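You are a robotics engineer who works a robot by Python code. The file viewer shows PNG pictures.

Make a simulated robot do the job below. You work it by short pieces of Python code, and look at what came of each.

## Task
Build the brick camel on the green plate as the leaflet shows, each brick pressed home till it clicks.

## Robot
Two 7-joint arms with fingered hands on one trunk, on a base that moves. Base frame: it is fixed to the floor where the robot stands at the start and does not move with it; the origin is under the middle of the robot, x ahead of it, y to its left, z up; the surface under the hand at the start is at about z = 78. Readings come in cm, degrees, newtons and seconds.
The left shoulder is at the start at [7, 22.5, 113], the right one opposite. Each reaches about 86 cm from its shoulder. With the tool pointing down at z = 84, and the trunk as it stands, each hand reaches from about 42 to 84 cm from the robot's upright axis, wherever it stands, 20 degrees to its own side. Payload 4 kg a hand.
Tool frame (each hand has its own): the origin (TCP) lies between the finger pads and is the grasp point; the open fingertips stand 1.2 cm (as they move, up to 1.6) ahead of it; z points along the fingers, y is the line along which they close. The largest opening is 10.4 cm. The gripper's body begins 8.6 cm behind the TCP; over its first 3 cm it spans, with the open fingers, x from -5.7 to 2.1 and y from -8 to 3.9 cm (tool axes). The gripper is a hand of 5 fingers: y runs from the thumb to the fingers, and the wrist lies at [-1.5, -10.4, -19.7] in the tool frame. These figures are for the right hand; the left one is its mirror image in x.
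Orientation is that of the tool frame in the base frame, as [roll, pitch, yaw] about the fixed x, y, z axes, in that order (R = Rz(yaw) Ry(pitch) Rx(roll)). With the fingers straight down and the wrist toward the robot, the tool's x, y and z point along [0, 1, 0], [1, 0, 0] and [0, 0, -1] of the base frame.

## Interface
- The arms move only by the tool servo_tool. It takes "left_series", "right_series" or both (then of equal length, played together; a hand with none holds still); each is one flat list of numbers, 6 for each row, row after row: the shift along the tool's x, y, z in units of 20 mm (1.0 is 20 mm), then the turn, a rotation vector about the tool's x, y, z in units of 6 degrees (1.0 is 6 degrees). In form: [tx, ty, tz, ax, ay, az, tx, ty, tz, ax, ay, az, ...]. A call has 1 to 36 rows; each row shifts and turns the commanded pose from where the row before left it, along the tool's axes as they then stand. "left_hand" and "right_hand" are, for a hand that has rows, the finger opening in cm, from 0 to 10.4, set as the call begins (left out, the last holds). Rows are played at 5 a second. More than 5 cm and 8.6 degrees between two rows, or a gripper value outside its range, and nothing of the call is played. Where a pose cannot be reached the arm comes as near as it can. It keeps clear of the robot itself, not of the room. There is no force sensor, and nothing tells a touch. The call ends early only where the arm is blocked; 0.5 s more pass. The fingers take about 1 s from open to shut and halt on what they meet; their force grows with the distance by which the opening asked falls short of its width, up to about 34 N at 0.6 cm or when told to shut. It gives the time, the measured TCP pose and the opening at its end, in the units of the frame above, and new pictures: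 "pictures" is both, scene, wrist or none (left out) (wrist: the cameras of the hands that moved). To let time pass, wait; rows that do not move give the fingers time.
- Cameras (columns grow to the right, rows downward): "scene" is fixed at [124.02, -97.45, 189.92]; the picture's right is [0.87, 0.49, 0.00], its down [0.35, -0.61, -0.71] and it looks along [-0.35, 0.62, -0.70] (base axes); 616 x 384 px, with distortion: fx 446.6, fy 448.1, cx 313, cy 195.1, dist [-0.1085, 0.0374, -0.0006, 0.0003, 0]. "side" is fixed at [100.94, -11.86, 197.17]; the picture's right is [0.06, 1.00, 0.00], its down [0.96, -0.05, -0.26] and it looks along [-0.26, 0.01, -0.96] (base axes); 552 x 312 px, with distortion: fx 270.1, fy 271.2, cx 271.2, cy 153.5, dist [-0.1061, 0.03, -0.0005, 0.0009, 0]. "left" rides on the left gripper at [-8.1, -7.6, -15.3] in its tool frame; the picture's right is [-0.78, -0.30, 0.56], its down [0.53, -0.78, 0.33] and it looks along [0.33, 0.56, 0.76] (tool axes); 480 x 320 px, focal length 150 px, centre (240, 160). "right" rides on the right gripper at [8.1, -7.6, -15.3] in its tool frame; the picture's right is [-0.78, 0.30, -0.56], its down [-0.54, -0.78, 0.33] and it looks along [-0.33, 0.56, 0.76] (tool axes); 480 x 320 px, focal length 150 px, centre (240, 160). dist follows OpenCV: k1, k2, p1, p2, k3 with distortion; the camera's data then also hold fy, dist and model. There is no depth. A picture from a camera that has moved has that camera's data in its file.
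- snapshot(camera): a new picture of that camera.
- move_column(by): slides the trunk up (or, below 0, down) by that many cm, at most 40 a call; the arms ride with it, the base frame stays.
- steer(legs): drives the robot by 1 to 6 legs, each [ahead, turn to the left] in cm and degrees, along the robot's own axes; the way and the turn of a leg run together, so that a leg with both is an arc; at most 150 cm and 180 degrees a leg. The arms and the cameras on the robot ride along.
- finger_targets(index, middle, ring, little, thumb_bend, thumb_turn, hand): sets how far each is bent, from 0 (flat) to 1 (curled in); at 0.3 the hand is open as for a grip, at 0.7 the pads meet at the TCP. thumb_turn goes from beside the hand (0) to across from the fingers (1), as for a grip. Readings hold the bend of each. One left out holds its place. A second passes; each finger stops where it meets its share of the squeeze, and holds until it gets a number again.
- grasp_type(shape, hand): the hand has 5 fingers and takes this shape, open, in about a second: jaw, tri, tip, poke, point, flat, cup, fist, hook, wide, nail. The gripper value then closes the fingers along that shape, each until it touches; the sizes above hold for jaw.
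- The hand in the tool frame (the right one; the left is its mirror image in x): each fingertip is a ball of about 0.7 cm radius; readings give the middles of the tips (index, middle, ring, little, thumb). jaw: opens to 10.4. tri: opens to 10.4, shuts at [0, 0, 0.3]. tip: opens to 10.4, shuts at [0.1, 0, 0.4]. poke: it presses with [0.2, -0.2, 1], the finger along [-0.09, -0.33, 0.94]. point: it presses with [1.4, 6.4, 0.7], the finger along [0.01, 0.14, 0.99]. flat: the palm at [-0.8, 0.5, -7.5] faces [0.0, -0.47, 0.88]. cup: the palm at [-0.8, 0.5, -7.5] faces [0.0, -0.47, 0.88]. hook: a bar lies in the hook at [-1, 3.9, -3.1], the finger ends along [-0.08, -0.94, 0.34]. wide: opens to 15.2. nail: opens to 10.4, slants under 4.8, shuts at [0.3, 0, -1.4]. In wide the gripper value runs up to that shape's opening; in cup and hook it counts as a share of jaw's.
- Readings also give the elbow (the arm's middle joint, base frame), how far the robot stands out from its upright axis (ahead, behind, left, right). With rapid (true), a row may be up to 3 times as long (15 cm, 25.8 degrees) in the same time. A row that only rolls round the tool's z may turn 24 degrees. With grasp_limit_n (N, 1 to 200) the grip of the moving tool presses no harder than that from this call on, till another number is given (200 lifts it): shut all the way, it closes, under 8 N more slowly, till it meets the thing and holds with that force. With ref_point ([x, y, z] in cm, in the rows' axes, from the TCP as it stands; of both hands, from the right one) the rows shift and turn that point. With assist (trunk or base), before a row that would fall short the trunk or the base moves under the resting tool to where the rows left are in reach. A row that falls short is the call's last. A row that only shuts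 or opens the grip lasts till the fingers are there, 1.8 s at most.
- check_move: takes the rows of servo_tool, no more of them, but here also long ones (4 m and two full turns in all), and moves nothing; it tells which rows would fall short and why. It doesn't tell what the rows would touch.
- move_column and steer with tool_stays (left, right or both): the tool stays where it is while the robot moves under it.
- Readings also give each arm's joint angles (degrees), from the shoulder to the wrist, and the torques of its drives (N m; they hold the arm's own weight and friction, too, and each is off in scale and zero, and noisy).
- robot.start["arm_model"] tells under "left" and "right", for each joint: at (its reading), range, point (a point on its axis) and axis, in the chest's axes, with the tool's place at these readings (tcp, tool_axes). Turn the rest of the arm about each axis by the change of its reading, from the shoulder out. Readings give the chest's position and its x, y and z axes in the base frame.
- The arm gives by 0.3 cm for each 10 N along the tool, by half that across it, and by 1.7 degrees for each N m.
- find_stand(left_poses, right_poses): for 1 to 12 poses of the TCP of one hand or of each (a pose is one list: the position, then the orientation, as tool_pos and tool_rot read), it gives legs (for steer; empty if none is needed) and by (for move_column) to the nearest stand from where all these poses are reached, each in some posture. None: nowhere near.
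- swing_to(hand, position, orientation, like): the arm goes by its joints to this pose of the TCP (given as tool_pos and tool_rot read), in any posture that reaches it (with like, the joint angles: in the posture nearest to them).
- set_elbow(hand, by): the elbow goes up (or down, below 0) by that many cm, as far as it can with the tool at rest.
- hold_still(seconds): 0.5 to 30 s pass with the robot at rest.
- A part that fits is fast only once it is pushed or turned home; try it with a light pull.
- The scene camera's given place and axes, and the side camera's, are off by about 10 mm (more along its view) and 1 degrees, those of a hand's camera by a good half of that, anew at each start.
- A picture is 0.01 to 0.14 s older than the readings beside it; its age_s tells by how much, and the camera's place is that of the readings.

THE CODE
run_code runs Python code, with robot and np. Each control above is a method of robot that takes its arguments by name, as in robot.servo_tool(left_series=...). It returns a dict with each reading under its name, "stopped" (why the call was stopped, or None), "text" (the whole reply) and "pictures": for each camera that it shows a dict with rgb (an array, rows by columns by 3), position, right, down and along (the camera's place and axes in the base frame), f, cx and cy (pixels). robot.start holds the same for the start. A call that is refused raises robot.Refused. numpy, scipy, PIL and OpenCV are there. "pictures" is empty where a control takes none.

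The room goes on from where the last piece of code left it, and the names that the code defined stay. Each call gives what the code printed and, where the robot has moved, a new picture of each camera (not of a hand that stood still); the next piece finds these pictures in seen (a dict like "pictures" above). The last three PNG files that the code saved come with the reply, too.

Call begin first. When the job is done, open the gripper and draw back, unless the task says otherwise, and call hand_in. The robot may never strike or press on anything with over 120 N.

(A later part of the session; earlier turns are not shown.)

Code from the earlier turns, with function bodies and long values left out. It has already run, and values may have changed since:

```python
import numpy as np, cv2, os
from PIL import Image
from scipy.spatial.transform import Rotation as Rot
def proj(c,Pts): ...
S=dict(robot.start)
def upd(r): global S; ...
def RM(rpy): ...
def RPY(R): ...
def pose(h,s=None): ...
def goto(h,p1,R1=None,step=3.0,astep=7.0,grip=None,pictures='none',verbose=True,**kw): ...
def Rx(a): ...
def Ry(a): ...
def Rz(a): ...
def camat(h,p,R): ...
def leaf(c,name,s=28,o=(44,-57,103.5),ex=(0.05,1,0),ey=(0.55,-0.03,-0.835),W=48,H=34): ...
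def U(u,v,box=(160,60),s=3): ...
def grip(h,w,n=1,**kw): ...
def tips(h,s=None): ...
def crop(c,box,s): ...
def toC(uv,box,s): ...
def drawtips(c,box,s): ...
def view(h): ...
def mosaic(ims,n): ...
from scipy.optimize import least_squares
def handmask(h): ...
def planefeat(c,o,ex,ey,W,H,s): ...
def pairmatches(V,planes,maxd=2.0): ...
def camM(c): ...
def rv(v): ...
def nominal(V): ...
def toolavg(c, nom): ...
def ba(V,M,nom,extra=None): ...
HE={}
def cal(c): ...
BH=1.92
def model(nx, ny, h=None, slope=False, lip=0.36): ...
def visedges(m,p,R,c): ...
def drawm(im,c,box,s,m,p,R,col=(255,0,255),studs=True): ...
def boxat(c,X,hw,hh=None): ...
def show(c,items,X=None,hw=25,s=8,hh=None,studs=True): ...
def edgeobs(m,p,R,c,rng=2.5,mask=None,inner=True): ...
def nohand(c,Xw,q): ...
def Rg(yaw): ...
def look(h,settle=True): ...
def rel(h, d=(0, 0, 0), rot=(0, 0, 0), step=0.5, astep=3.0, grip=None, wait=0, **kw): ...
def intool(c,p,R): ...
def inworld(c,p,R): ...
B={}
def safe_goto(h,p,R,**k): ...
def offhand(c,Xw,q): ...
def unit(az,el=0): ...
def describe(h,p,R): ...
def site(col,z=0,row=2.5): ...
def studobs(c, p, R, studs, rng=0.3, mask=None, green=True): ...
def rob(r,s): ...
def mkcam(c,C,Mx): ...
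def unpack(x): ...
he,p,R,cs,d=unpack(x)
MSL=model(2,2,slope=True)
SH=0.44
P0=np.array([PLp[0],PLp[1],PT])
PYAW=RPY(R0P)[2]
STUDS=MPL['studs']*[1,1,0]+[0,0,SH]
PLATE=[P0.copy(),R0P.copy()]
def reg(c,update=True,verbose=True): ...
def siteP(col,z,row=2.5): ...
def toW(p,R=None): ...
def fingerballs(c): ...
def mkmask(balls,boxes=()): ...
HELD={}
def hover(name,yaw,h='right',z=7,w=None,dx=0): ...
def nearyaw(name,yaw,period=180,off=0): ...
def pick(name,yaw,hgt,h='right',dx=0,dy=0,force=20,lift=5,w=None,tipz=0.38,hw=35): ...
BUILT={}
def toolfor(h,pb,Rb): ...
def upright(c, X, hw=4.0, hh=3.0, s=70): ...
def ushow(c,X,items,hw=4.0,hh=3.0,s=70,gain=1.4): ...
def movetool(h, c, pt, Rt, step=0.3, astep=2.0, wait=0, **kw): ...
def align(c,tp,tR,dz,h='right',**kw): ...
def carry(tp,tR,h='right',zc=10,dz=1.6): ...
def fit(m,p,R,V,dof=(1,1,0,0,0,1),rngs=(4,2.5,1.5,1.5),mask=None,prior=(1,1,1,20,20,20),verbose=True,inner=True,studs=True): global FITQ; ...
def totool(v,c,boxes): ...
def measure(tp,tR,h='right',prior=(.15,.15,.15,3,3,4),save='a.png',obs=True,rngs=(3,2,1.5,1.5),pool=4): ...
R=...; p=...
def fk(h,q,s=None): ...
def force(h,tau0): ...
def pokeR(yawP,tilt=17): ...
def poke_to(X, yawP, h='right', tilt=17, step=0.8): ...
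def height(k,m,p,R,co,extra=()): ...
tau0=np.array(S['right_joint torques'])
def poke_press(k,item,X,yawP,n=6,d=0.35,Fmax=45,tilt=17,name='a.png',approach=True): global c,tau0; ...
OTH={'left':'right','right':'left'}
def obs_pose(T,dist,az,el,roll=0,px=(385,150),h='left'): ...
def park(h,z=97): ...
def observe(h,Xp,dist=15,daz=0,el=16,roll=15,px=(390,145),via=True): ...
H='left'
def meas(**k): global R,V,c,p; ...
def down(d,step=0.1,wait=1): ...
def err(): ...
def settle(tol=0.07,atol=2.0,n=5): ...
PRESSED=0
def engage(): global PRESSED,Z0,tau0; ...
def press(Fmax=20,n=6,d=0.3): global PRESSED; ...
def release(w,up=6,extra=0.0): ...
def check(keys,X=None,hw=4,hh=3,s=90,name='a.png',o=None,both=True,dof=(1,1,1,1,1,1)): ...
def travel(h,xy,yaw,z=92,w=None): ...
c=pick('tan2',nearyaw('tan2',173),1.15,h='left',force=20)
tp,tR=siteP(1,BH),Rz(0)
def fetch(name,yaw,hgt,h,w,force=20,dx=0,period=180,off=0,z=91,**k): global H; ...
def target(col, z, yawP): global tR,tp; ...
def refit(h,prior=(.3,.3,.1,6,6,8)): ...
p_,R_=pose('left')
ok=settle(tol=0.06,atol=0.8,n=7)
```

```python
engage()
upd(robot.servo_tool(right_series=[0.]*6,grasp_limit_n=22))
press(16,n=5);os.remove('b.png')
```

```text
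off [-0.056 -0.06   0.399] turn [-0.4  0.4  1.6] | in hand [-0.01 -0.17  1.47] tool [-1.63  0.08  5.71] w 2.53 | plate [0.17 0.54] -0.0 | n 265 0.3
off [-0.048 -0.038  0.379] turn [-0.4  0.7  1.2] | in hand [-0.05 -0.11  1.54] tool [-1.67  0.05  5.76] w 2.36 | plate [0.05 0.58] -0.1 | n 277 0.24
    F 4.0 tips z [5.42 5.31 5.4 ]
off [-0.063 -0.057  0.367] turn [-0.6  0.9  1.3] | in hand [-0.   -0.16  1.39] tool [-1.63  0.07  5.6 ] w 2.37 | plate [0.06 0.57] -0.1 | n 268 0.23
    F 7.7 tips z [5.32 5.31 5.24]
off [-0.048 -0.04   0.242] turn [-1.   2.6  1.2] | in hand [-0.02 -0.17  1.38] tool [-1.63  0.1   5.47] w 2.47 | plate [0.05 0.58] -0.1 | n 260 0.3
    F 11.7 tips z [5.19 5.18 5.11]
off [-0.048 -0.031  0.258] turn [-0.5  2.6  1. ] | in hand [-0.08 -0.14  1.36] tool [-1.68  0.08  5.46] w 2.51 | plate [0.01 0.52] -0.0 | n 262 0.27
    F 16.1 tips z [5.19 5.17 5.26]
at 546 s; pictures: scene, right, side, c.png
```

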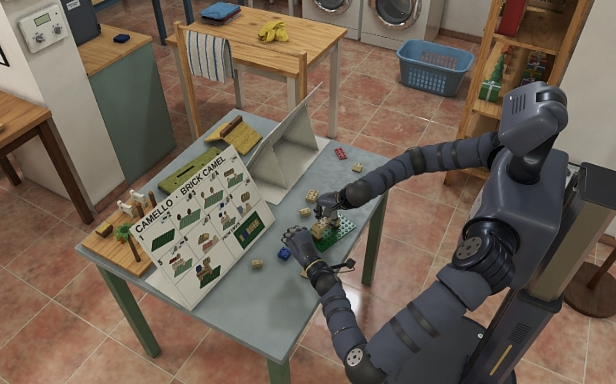

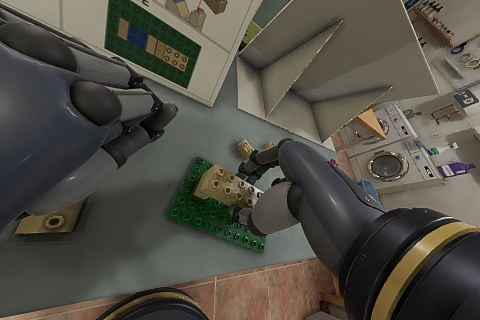

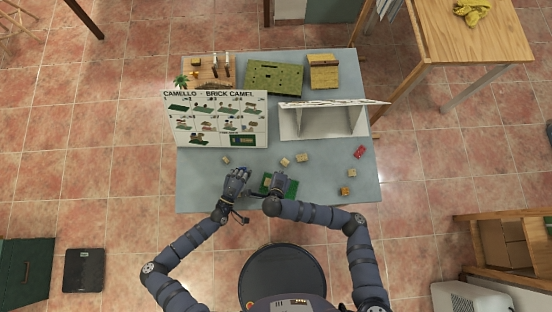

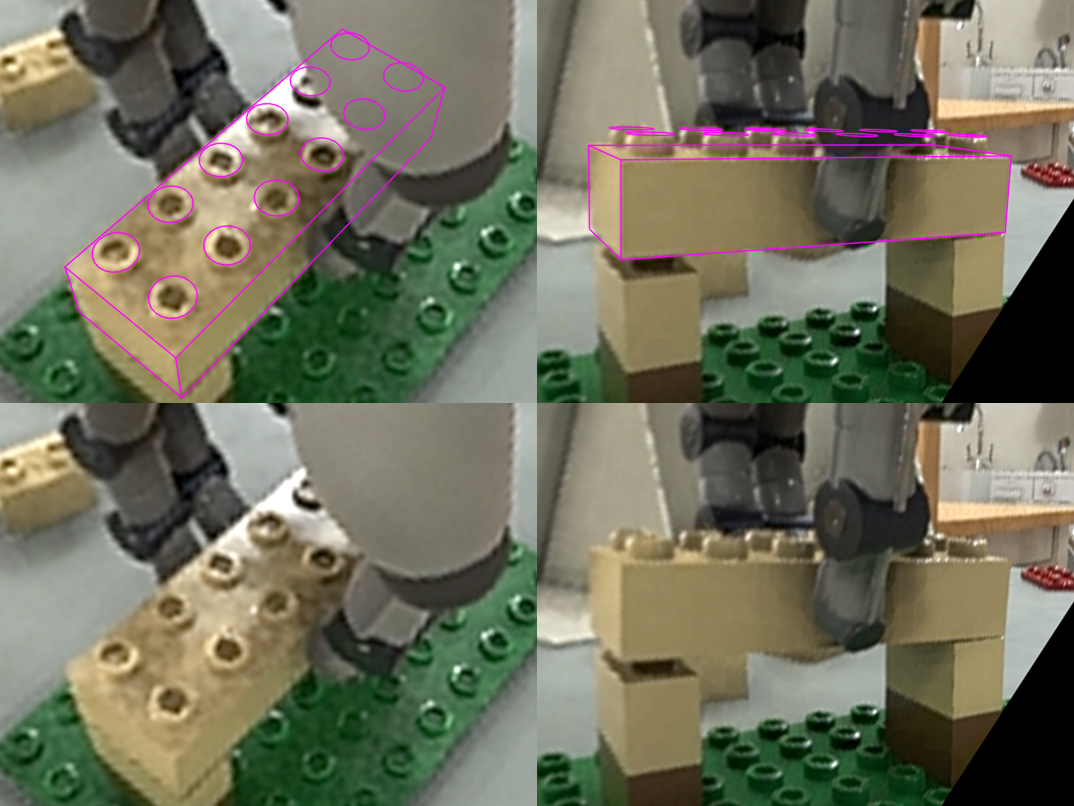

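```python
def twist(rot,d=(0,0,0),piv=None,step=0.1,astep=0.7):
    pt,Rt=c['tool'];piv=pt if piv is None else np.array(piv,float);Q=rv(np.array(rot,float))
    return movetool(H,c,piv+Q@(pt-piv)+d,Q@Rt,step=step,astep=astep,wait=1)
down(-0.5);PRESSED-=0.5;meas(save=None);print(force(H,tau0))
twist([0,0,-2.0],piv=siteP(6,2*BH));meas(save='a.png');print(force(H,tau0))
```

```text
off [-0.05  -0.045  0.246] turn [-0.9  2.6  1.2] | in hand [-0.06 -0.15  1.36] tool [-1.67  0.08  5.45] w 2.45 | plate [0.13 0.57] -0.1 | n 256 0.26
9.0
off [-0.048 -0.036  0.244] turn [-1.   2.7  1.1] | in hand [-0.1  -0.17  1.38] tool [-1.7   0.1   5.47] w 2.42 | plate [0.14 0.56] -0.1 | n 260 0.27
8.5
at 549 s; pictures: scene, side, a.png
```

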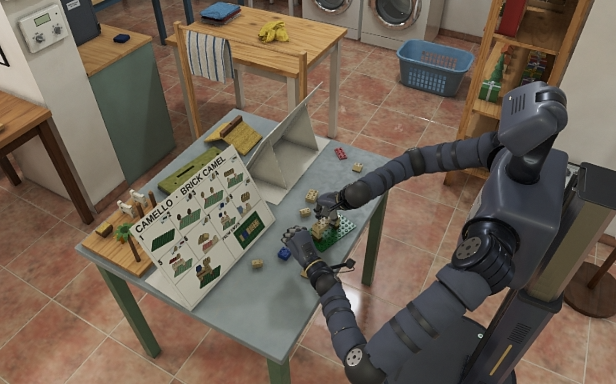

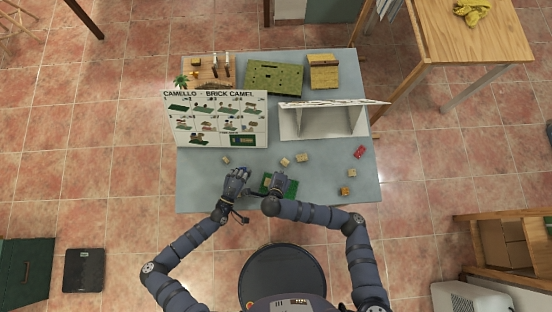

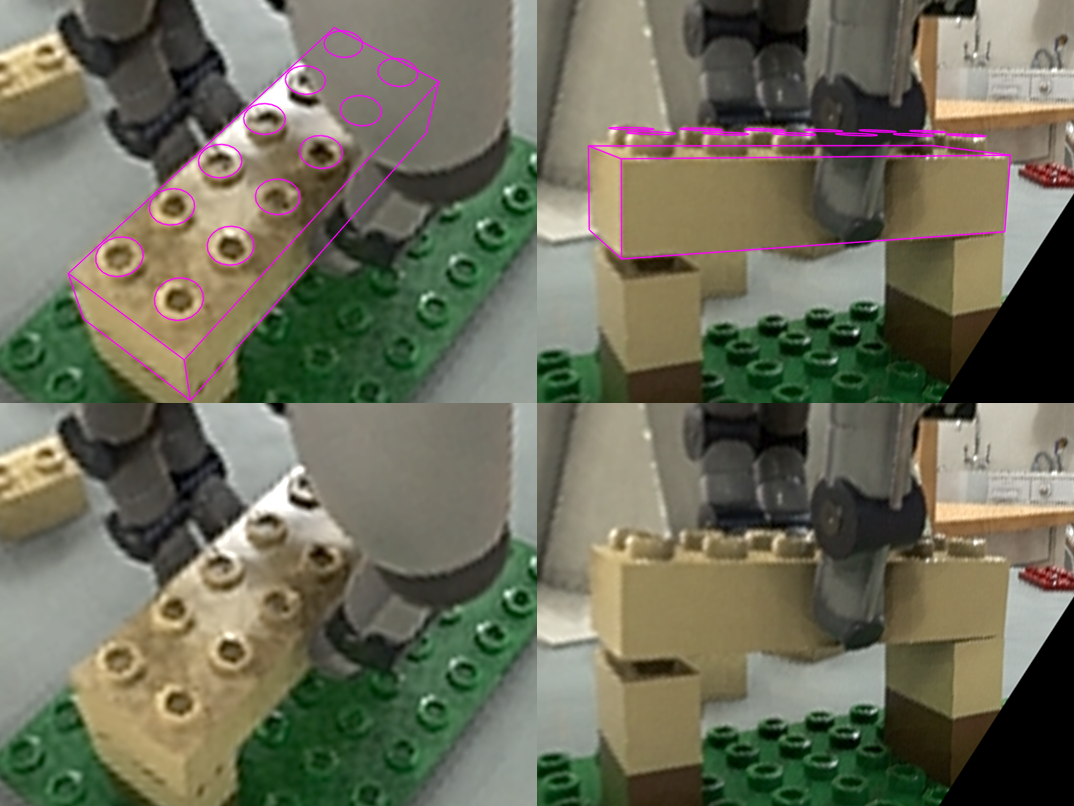

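```python
down(-0.55);PRESSED-=0.55;meas(save=None);print(force(H,tau0))
down(-0.2);PRESSED-=0.2;meas(save='a.png');print(force(H,tau0))
```

```text
off [-0.041  0.017  0.188] turn [-0.5  1.8  0.7] | in hand [ 0.03 -0.15  1.41] tool [-1.58  0.13  5.44] w 2.39 | plate [0.04 0.6 ] -2.2 | n 277 0.31
-3.0
off [-0.1   -0.022  0.233] turn [-0.4  0.9 -0.1] | in hand [-0.01 -0.16  1.46] tool [-1.68  0.11  5.53] w 2.38 | plate [-0.03  0.65] -2.3 | n 276 0.24
-4.1
at 552 s; pictures: scene, side, a.png
```

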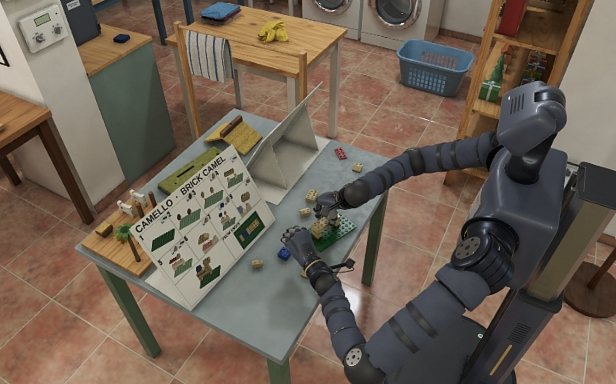

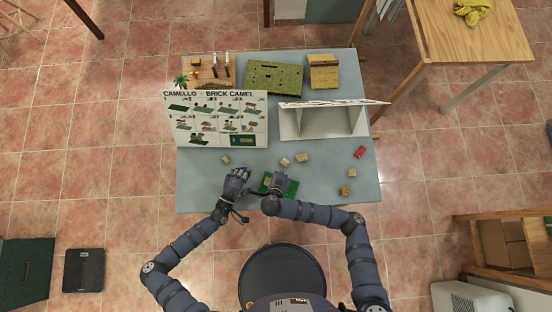

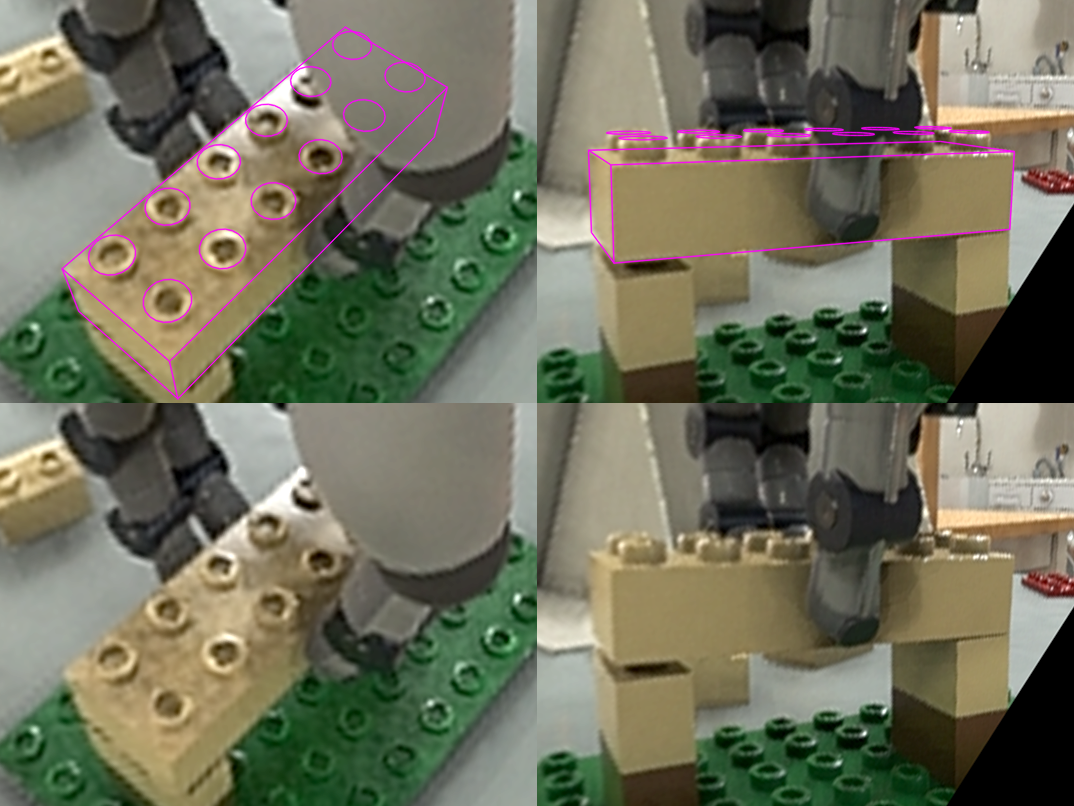

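```python
twist([0,-1.5,0],d=(0,0,-0.2));meas(save=None)
Z0=c['tool'][0][2];PRESSED=0;tau0=np.array(S[H+'_joint torques'])
press(18,n=5)
```

```text
off [-0.041  0.009  0.175] turn [-1.1  1.8  0.8] | in hand [ 0.01 -0.14  1.42] tool [-1.64  0.12  5.44] w 2.38 | plate [-0.01  0.63] -1.5 | n 274 0.3
off [-0.044  0.001  0.189] turn [-0.7  1.8  0.7] | in hand [-0.01 -0.15  1.36] tool [-1.65  0.12  5.39] w 2.38 | plate [-0.01  0.64] -1.5 | n 263 0.3
    F 6.2 tips z [5.11 5.15 5.01]
off [-0.033  0.013  0.158] turn [-0.4  1.5  0.6] | in hand [-0.01 -0.14  1.33] tool [-1.65  0.12  5.33] w 2.39 | plate [0.04 0.62] -1.5 | n 275 0.32
    F 10.8 tips z [5.05 5.09 4.95]
off [-0.056 -0.01   0.009] turn [-1.1  0.3  0.7] | in hand [-0.05 -0.15  1.36] tool [-1.7   0.11  5.21] w 2.37 | plate [0.03 0.63] -1.5 | n 263 0.28
    F 14.1 tips z [4.93 4.97 4.83]
off [-0.06  -0.024  0.008] turn [-1.3  0.6  0.7] | in hand [-0.06 -0.16  1.34] tool [-1.72  0.1   5.19] w 2.41 | plate [-0.08  0.64] -1.4 | n 263 0.24
    F 19.8 tips z [4.92 4.95 4.93]
at 559 s; pictures: scene, right, side, c.png
```

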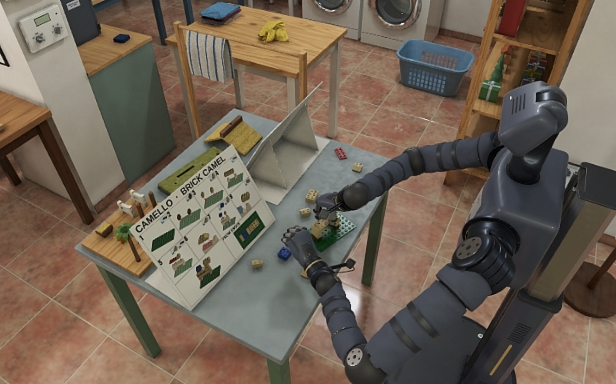

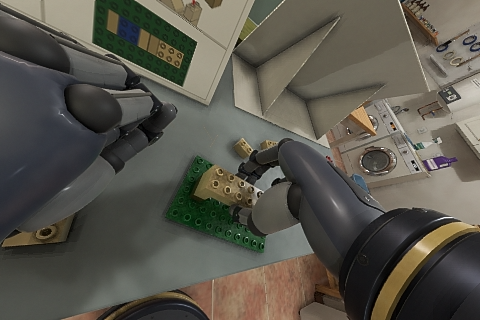

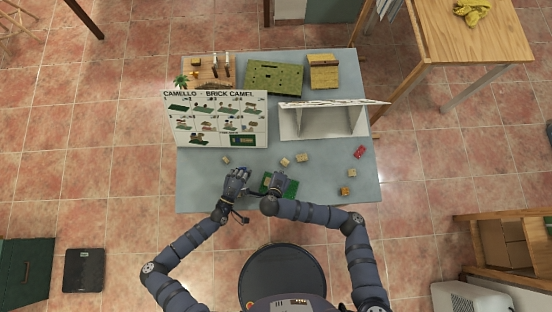

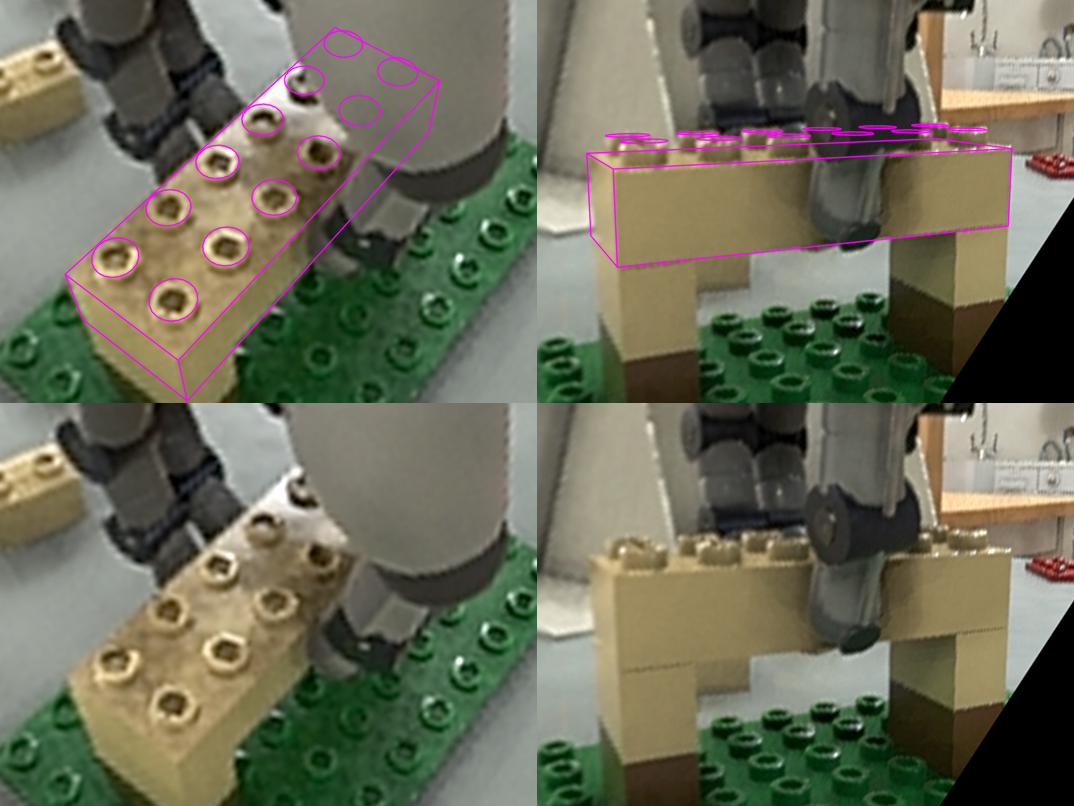

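```python
release(4.3)
V=check(['brown1','brown2','tan2','tan3','body'],hw=6.5,hh=4,s=55,name='c.png')
fetch('slopeC',180,0.97,'right',4.4,force=13,dx=-0.35,off=90,z=93)
observe('left',siteP(5.0,5.8),17,-22,14,0,px=(378,150),via=False)
tp,tR=siteP(5.5,3*BH),Rz(180)
print(RPY(toolfor('right',tp,tR)[1]),RPY(Rg(90)))
```

```text
reg left n 19 med 0.07 plate moved [-0.08  0.66] -1.41
 reg right n 24 med 0.1 plate moved [0.09 0.67] -1.39
brown1 off [ 0.009 -0.021  0.017] [-0.7 -0.8 -0.6] n 94 0.11 [0.038 0.058 0.027]
brown2 off [0.037 0.047 0.111] [ 2.  -1.7  0. ] n 102 0.14 [0.01  0.03  0.028]
tan2 off [-0.012 -0.026  0.029] [-1.1 -0.2 -0.4] n 90 0.14 [0.011 0.032 0.035]
tan3 off [0.11  0.194 0.002] [-0.2 -0.6  0. ] n 39 0.1 [0.035 0.045 0.2  ]
body off [-0.056 -0.012  0.02 ] [-1.   0.3  0.6] n 320 0.22 [0.006 0.006 0.009]
fit [78.768 25.667 77.98 ] [  0.    0.  -89.5] n 62 med 0.28 sd [0.013 0.016 0.717]
fit [78.665 25.673 77.98 ] [  0.    0.  -88.8] n 72 med 0.35 sd [0.013 0.013 0.592]
fit [78.639 25.726 77.98 ] [  0.    0.  -89.1] n 72 med 0.41 sd [0.012 0.013 0.575]
held 2.75 [[0.76, 1.82, 0.43], [-0.91, 1.92, 0.34], [-0.09, -2.33, 0.25]]
fit [78.72  25.756 82.912] [  0.1   0.6 -87.9] n 68 med 0.2 sd [0.031 0.03  0.067 1.276 0.921 0.8  ]
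in hand [ 0.413 -0.183  1.375] before [ 0.287 -0.019  1.386]
tcp [ 76.8 -17.9  89.4] cam [ 95.5 -17.9  88.5] wrist [ 96.2 -29.1  89.2] z [-0.83  0.33 -0.45] y [-0.35  0.32  0.88]
left at [ 76.96 -17.94  89.38] [ 116.9   -8.5 -116.2] err [ 0.12 -0.04  0.02] 0.26 w 9.6
[179.92   -0.646 178.43 ] [-180.    0.  180.]
at 581 s; pictures: scene, right, left, side, c.png, b.png
```

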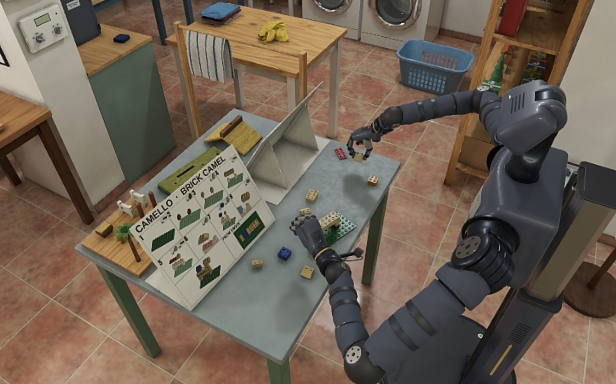

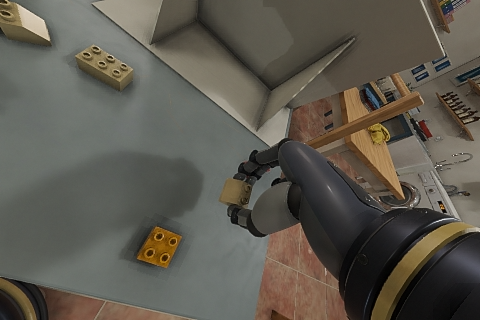

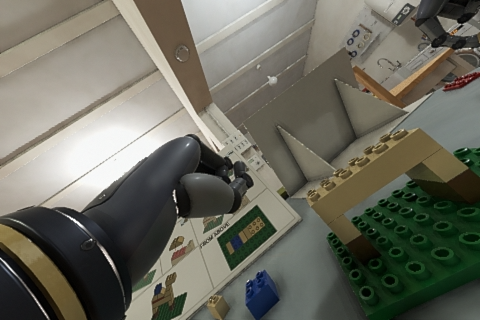

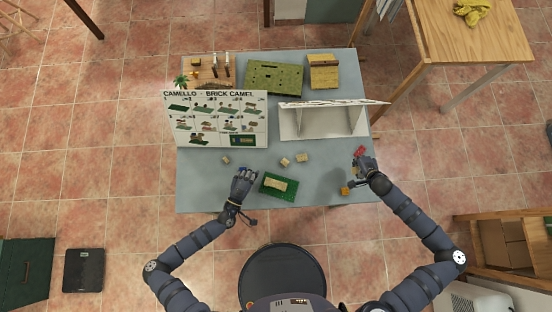

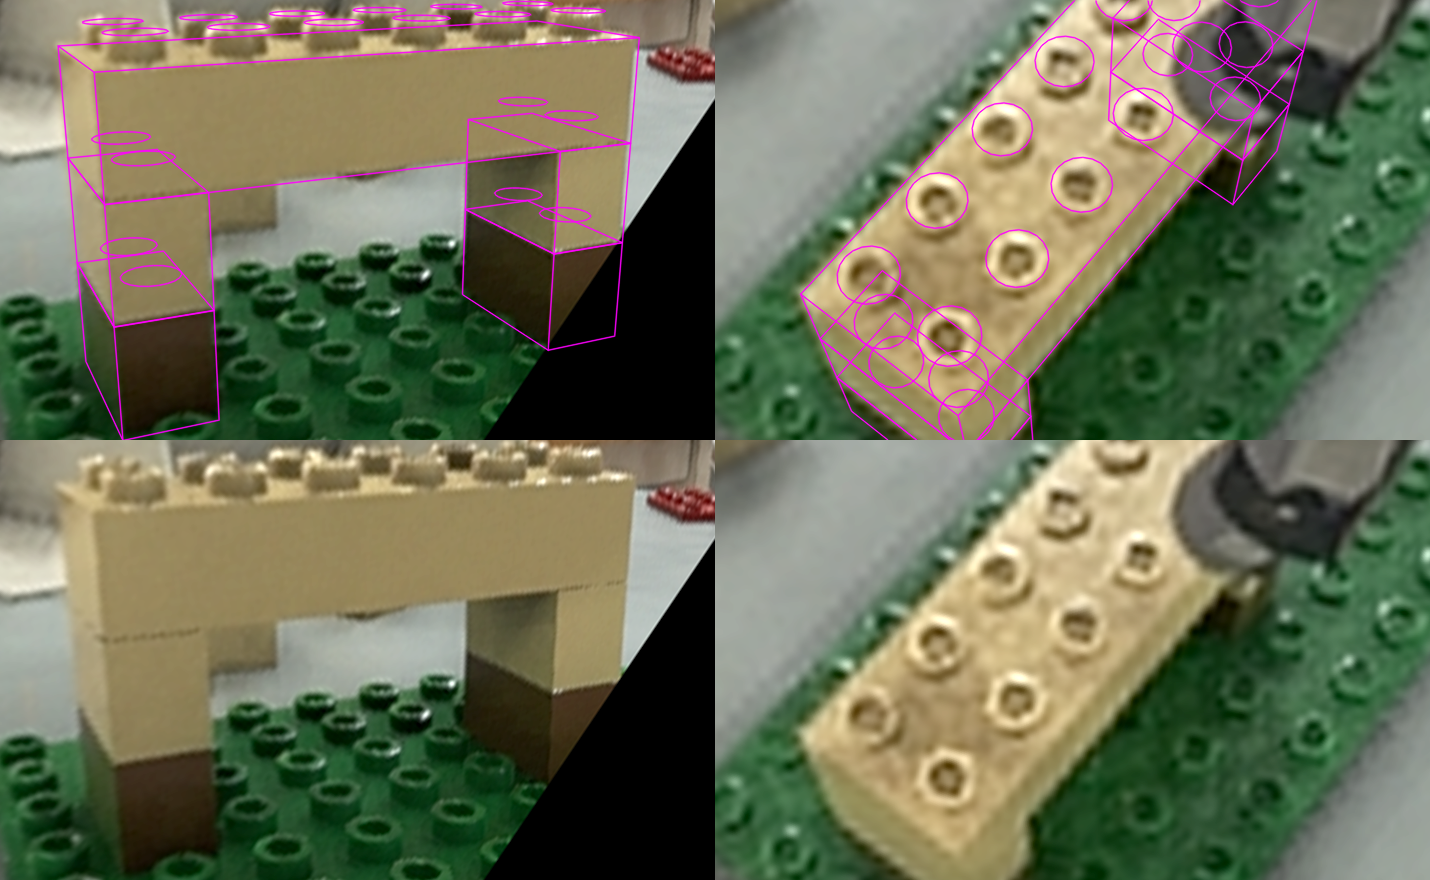

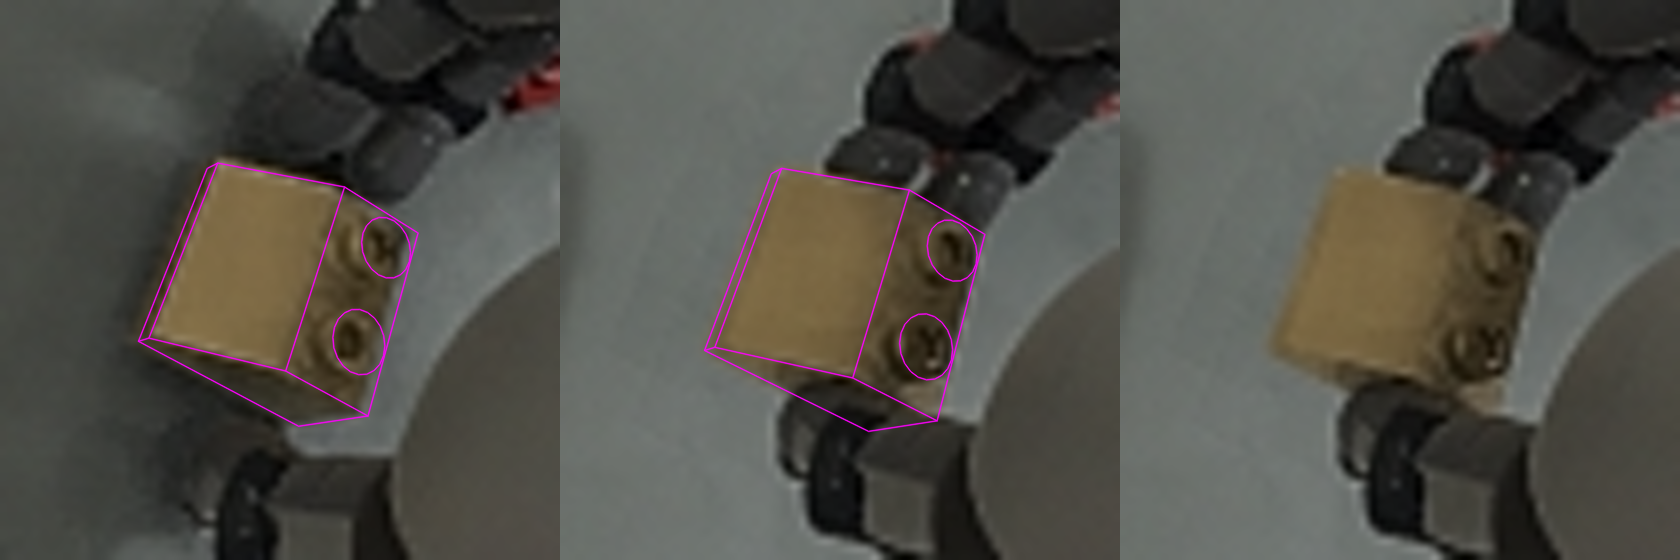

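```python
carry(tp,tR,h='right',zc=13,dz=1.5)
meas()
Image.fromarray(np.vstack([ushow(V[1],p+[0,0,0.5],it,3,2,160) for it in ([(MSL,p,R)],[])])).save('b.png')
def cost(m,p,R,V,dof):
    q=fit(m,p,R,V,dof=dof,mask=offhand,rngs=(2,1.5),verbose=False,studs=False);r=[]
    for c_ in V:
        o=edgeobs(m,*q,c_,1.5,offhand)
        if o:
            X,qq,n,w=(np.array(z) for z in zip(*o));r.append(((proj(c_,q[0]+X@q[1].T)-qq)*n).sum(1))
    r=np.concatenate(r);return np.mean(np.log1p((r/0.3)**2)).round(3),q[0][2].round(3)
for g in (0.0,0.02,0.04,0.06):
    GAP=g;print('gap',g,cost(model(3,2),*B['head'][1:],cs[:-1],(1,1,1,0,0,1)))
GAP=0.02
for lip in (0.2,0.36,0.5,0.64):
    print('lip',lip,cost(model(2,2,slope=True,lip=lip),*B['slopeA'][1:],cs[:-1],(1,1,1,0,0,1)))
```

```text
right at [83.69 -5.45 87.12] [-179.8   -1.1 -112.3] err [ 0.02  0.08 -0.07] 0.54 w 2.56
off [-0.175 -0.129  1.518] turn [ 0.3  2.5 -0.9] | in hand [ 0.64 -0.24  1.32] tool [2.09 0.1  8.59] w 2.58 | plate [-0.01  0.58] -1.5 | n 150 0.28
gap 0.0 (np.float64(0.453), np.float64(77.863))
gap 0.02 (np.float64(0.458), np.float64(77.893))
gap 0.04 (np.float64(0.542), np.float64(77.914))
gap 0.06 (np.float64(0.635), np.float64(77.923))
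lip 0.2 (np.float64(0.929), np.float64(77.846))
lip 0.36 (np.float64(1.0), np.float64(77.905))
lip 0.5 (np.float64(0.839), np.float64(77.944))
lip 0.64 (np.float64(0.623), np.float64(77.921))
at 587 s; pictures: scene, right, side, a.png, b.png
```

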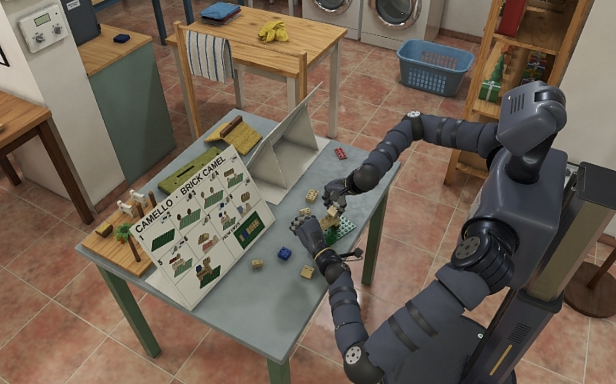

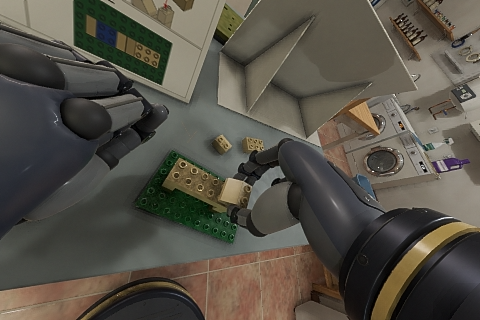

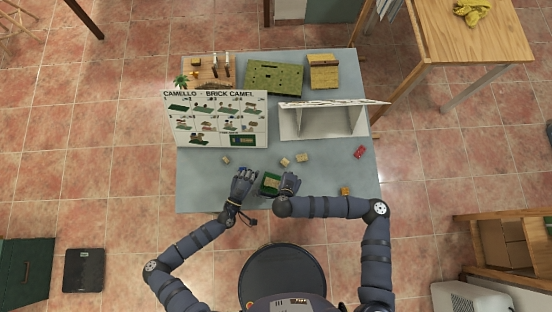

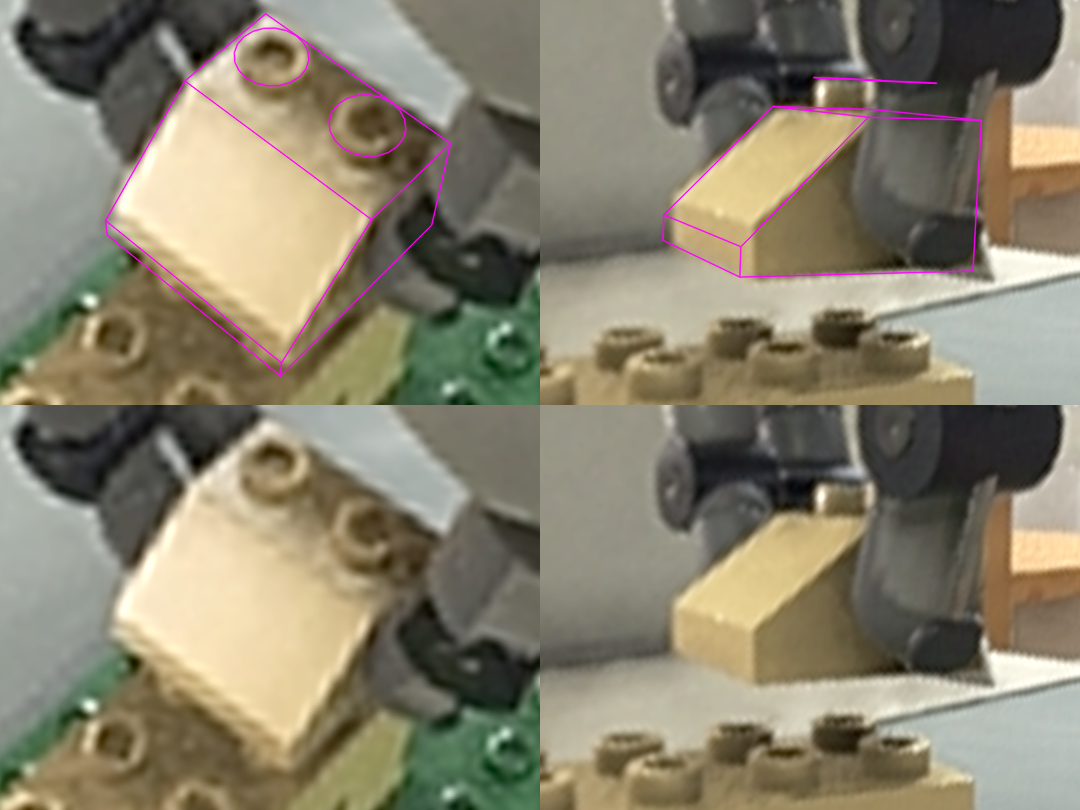

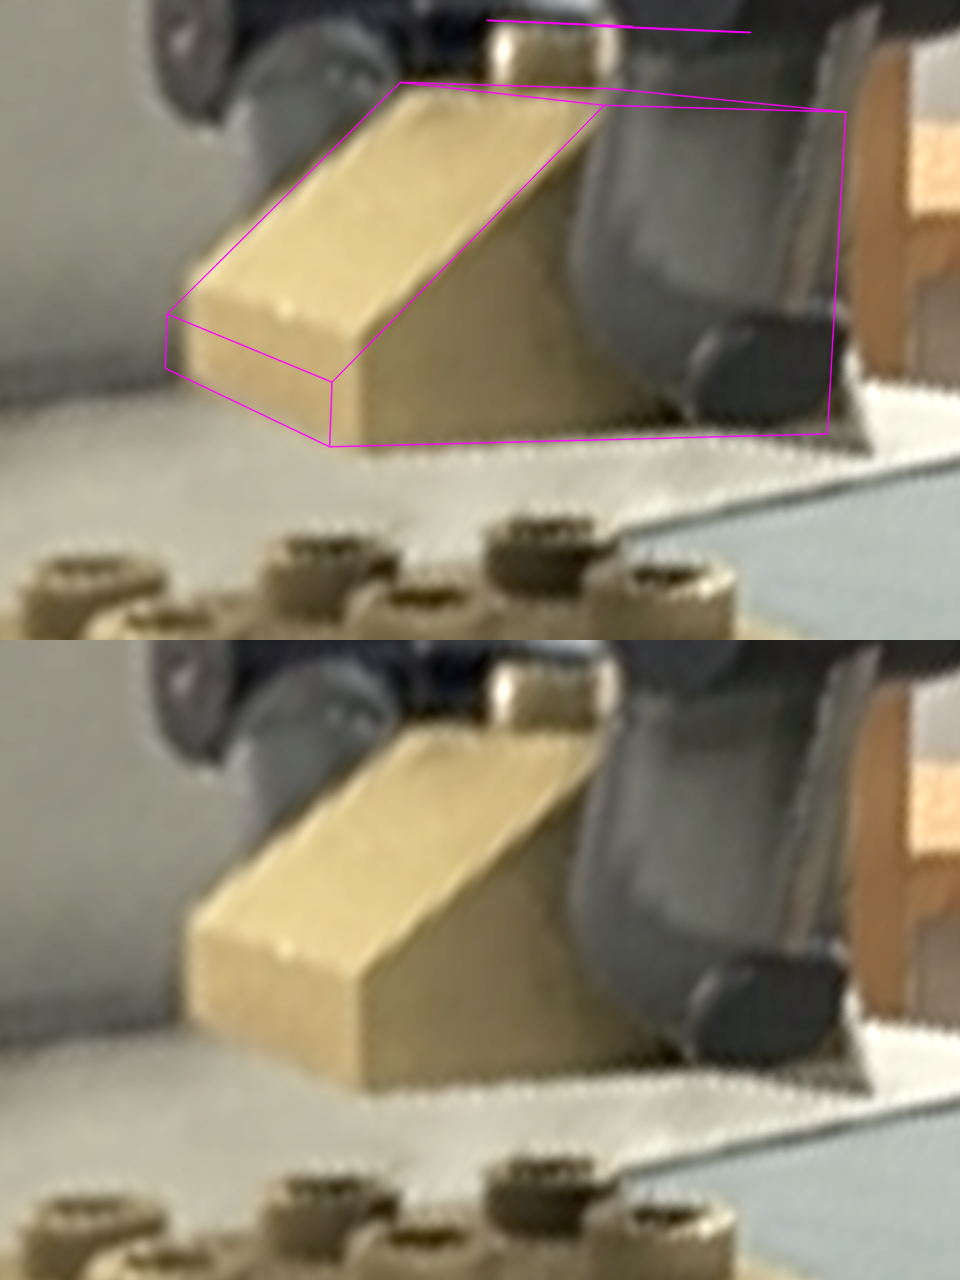

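```python
MSL=model(2,2,slope=True,lip=0.64)
for k in ('slopeA','slopeB','slopeC'): B[k]=(MSL,)+B[k][1:]
HELD['right']=('slopeC',MSL,HELD['right'][2]+[-0.15,0,0],HELD['right'][3])
def reg2(v,balls=(),boxes=()):
    """refine a registered camera on the plate's studs and on the edges and studs of what is built"""
    h=v['hand'];t,Rc=HE[h];piv=np.array([0,0,3.]);x=np.zeros(6)
    def un(x):
        Q=rv(x[3:]);C=piv+Q@(v['position']-piv)+x[:3];Mx=Q@camM(v);d=mkcam(v,C,Mx)
        Rt=Mx@Rc.T;pt=C-Rt@t;d['tool']=(pt,Rt);d['tips']=pt+np.array(v['S'][h+'_fingertips'])@Rt.T;return d
    balls=list(balls)
    for rng in (2,1.5):
        d=un(x);E=[];Q=[]
        allm=mkmask(balls,list(BUILT.values())+list(boxes))
        so=studobs(d,np.zeros(3),np.eye(3),STUDS,0.25,allm);Q+=so
        for k,(m,p,R) in BUILT.items():
            mk=mkmask(balls,[b for n,b in BUILT.items() if n!=k]+list(boxes))
            E+=[(p+R@X,q,n,w) for X,q,n,w in edgeobs(m,p,R,d,rng,mk) if p[2]+X[2]>0.5]
            def sm(c_,Xw,q):
                dv=c_['position']-Xw
                return dv[2]/np.linalg.norm(dv)>0.5 and all(mk(c_,Xw+e,q) for e in ([.4,0,0],[-.4,0,0],[0,.4,0],[0,-.4,0]))
            Q+=[(p+R@X,q) for X,q in studobs(d,p,R,m['studs']+[0,0,SH],0.2,sm,green=False)]
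        if len(E)<10 or len(Q)<3: return v
        E=[np.array(z) for z in zip(*E)];Q=[np.array(z) for z in zip(*Q)]
        def f(x):
            d=un(x)
            return np.r_[0.6*rob(((proj(d,E[0])-E[1])*E[2]).sum(1)*E[3],0.35),rob((proj(d,Q[0])-Q[1]).ravel(),0.25),x/[.06,.06,.06,.25,.25,.25]]
        x=least_squares(f,x).x
    d=un(x);d['dx']=x;return d
def measure(tp,tR,h='right',prior=(.15,.15,.15,3,3,4),save='a.png',obs=True,rngs=(3,2,1.5,1.5),pool=1):
    name,m,ph,Rh=HELD[h];o=OTH[h]
    c=reg(look(h),verbose=False);V=[c]
    if obs: V.append(reg(look(o,False),verbose=False))
    V=[reg2(v,fingerballs(c),[(m,)+inworld(c,ph,Rh)]) for v in V];c=V[0]
    mask=mkmask(fingerballs(c),list(BUILT.values()))
    p,R=fit(m,*inworld(c,ph,Rh),V,dof=(1,1,1,1,1,1),prior=prior,mask=mask,rngs=rngs,verbose=False)
    ph,Rh=intool(c,p,R);HELD[h]=(name,m,ph,Rh)
    e=p-tp;er=np.degrees(Rot.from_matrix(R@tR.T).as_rotvec())
    print('off',e.round(3),'turn',er.round(1),'| in hand',ph.round(2),'tool',c['tool'][0].round(2),'w',S[h+'_gripper_width'],'| plate',(PLATE[0]-P0)[:2].round(2),round(RPY(PLATE[1])[2]-PYAW,1),'| n',FITQ['n'],FITQ['med'])
    if save:
        X=p+[0,0,0.4];hw=max(3.6,m['nx']*0.8+1.6);s=int(270/hw)
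        Image.fromarray(mosaic([ushow(v,X,it,hw,hw*0.75,s) for it in ([(m,p,R)],[]) for v in V],len(V))).save(save)
    return c,V,p,R
meas(save=None);print([v.get('dx') for v in V])
ok=settle(tol=0.05,atol=1.5,n=6);print(ok)
```

```text
off [ 0.011 -0.129  1.477] turn [ 0.2  0.9 -0.6] | in hand [ 0.47 -0.23  1.37] tool [2.11 0.09 8.59] w 2.58 | plate [-0.02  0.58] -1.5 | n 154 0.11
[array([ 0.01 , -0.004,  0.001,  0.066,  0.125,  0.026]), array([ 0.011, -0.009, -0.026,  0.411,  0.077, -0.231])]
off [-0.055 -0.04   0.965] turn [ 0.5  0.2 -0.2] | in hand [ 0.48 -0.23  1.36] tool [2.03 0.18 8.08] w 2.58 | plate [-0.01  0.58] -1.5 | n 156 0.13
off [0.082 0.061 0.58 ] turn [0.8 0.2 1.3] | in hand [ 0.43 -0.24  1.38] tool [2.11 0.31 7.72] w 2.55 | plate [-0.01  0.57] -1.5 | n 159 0.15
off [-0.001 -0.031  0.572] turn [-0.4  0.  -0.1] | in hand [ 0.43 -0.24  1.37] tool [2.04 0.23 7.69] w 2.55 | plate [-0.02  0.58] -1.5 | n 155 0.14
True
at 591 s; pictures: scene, right, side, a.png
```

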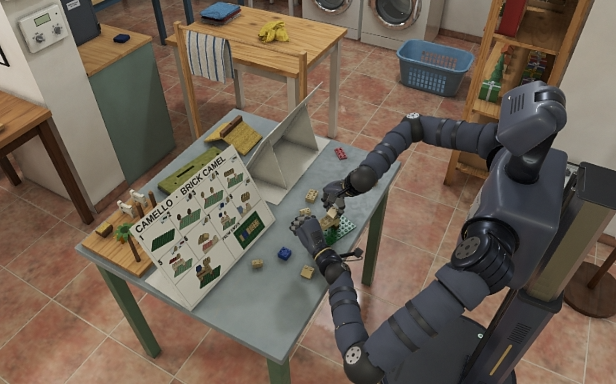

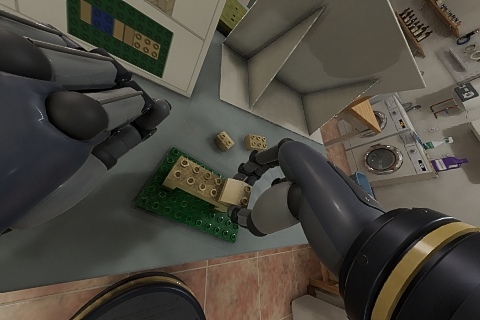

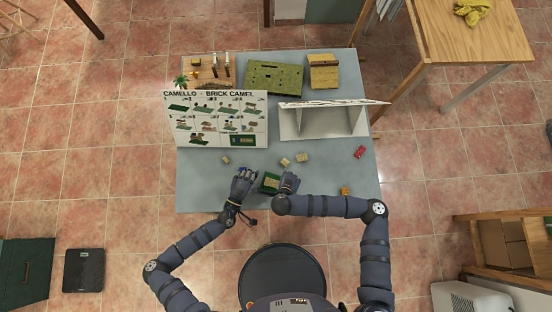

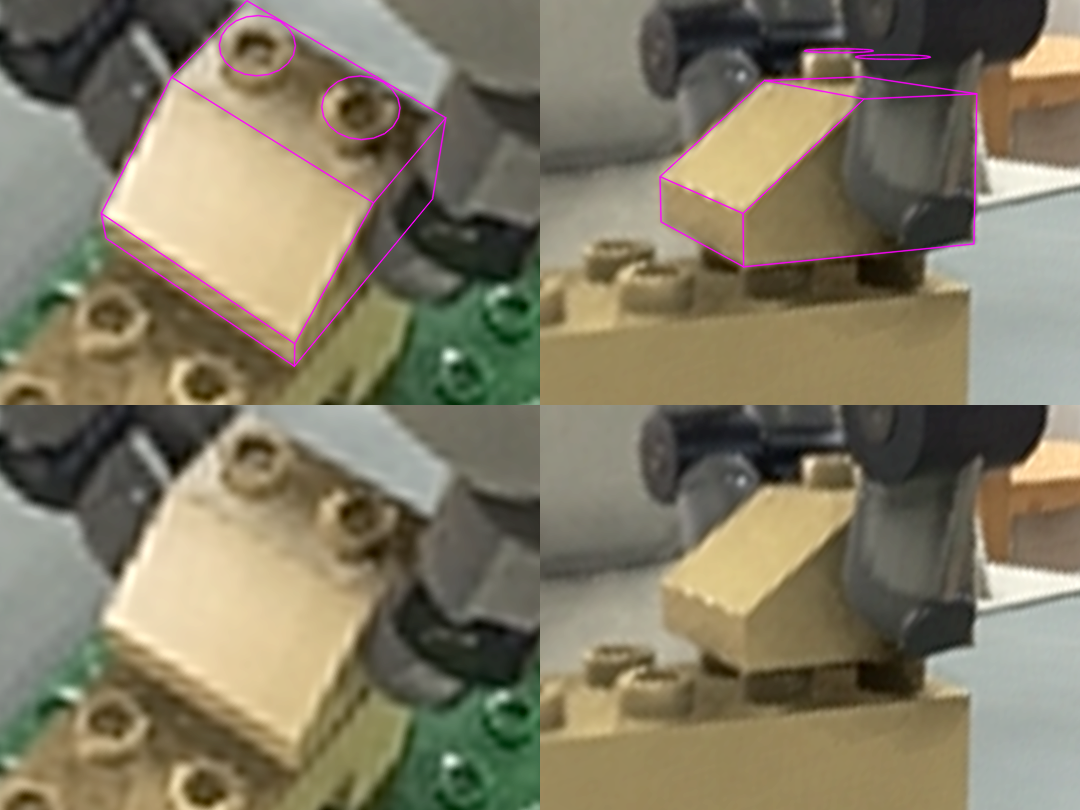

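```python
def engage(tries=4):
    global tau0,PRESSED,Z0
    align(c,tp,tR,0.25,h=H,step=0.1);meas(save='b.png')
    PRESSED=0
    for i in range(tries):
        e,a=err()
        if e[2]<0.35: break
        # still on the stud tops: lift a little, correct, come down again
        pt,Rt=toolfor(H,tp+[0,0,e[2]+0.3],tR);movetool(H,c,pt,Rt,step=0.15);meas(save=None)
        align(c,tp,tR,0.25,h=H,step=0.1);meas(save='b.png')
    tau0=np.array(S[H+'_joint torques']);Z0=c['tool'][0][2]
    return err()[0][2]<0.35
if engage():
    upd(robot.servo_tool(right_series=[0.]*6,grasp_limit_n=22))
    press(18,n=6)
```

```text
off [-0.005  0.019  0.363] turn [ 0.2  0.3 -0.6] | in hand [ 0.46 -0.23  1.36] tool [2.06 0.26 7.48] w 2.52 | plate [-0.06  0.56] -1.3 | n 152 0.15
off [-0.084  0.051  0.58 ] turn [-0.6 -0.7 -0.3] | in hand [ 0.46 -0.22  1.41] tool [1.97 0.29 7.75] w 2.51 | plate [0.04 0.63] -1.3 | n 156 0.12
off [-0.001  0.021  0.375] turn [ 0.1  0.4 -0.3] | in hand [ 0.49 -0.23  1.36] tool [2.1  0.26 7.48] w 2.51 | plate [0.04 0.62] -1.3 | n 158 0.16
off [-0.072 -0.066  0.578] turn [ 0.  -0.1  0.1] | in hand [ 0.47 -0.23  1.4 ] tool [2.01 0.17 7.74] w 2.51 | plate [0.04 0.63] -1.2 | n 157 0.13
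off [-0.005  0.015  0.376] turn [ 0.2  0.7 -0.2] | in hand [ 0.47 -0.23  1.36] tool [2.08 0.26 7.49] w 2.55 | plate [0.08 0.66] -1.3 | n 156 0.16
off [0.008 0.043 0.582] turn [-0.  -0.4  0.1] | in hand [ 0.44 -0.24  1.36] tool [2.04 0.29 7.7 ] w 2.55 | plate [0.13 0.71] -0.1 | n 158 0.14
off [-0.002  0.018  0.364] turn [ 0.2  0.6 -0.3] | in hand [ 0.45 -0.24  1.32] tool [2.05 0.26 7.45] w 2.55 | plate [0.15 0.74] -0.1 | n 158 0.15
off [-0.052  0.019  0.559] turn [-0.4 -0.7 -0.7] | in hand [ 0.46 -0.24  1.37] tool [1.99 0.27 7.69] w 2.55 | plate [0.19 0.77] 0.6 | n 161 0.14
off [-0.002  0.016  0.358] turn [ 0.4  0.4 -0.4] | in hand [ 0.46 -0.24  1.34] tool [2.06 0.25 7.45] w 2.55 | plate [0.19 0.76] 0.7 | n 157 0.16
at 605 s; pictures: scene, side, b.png
```

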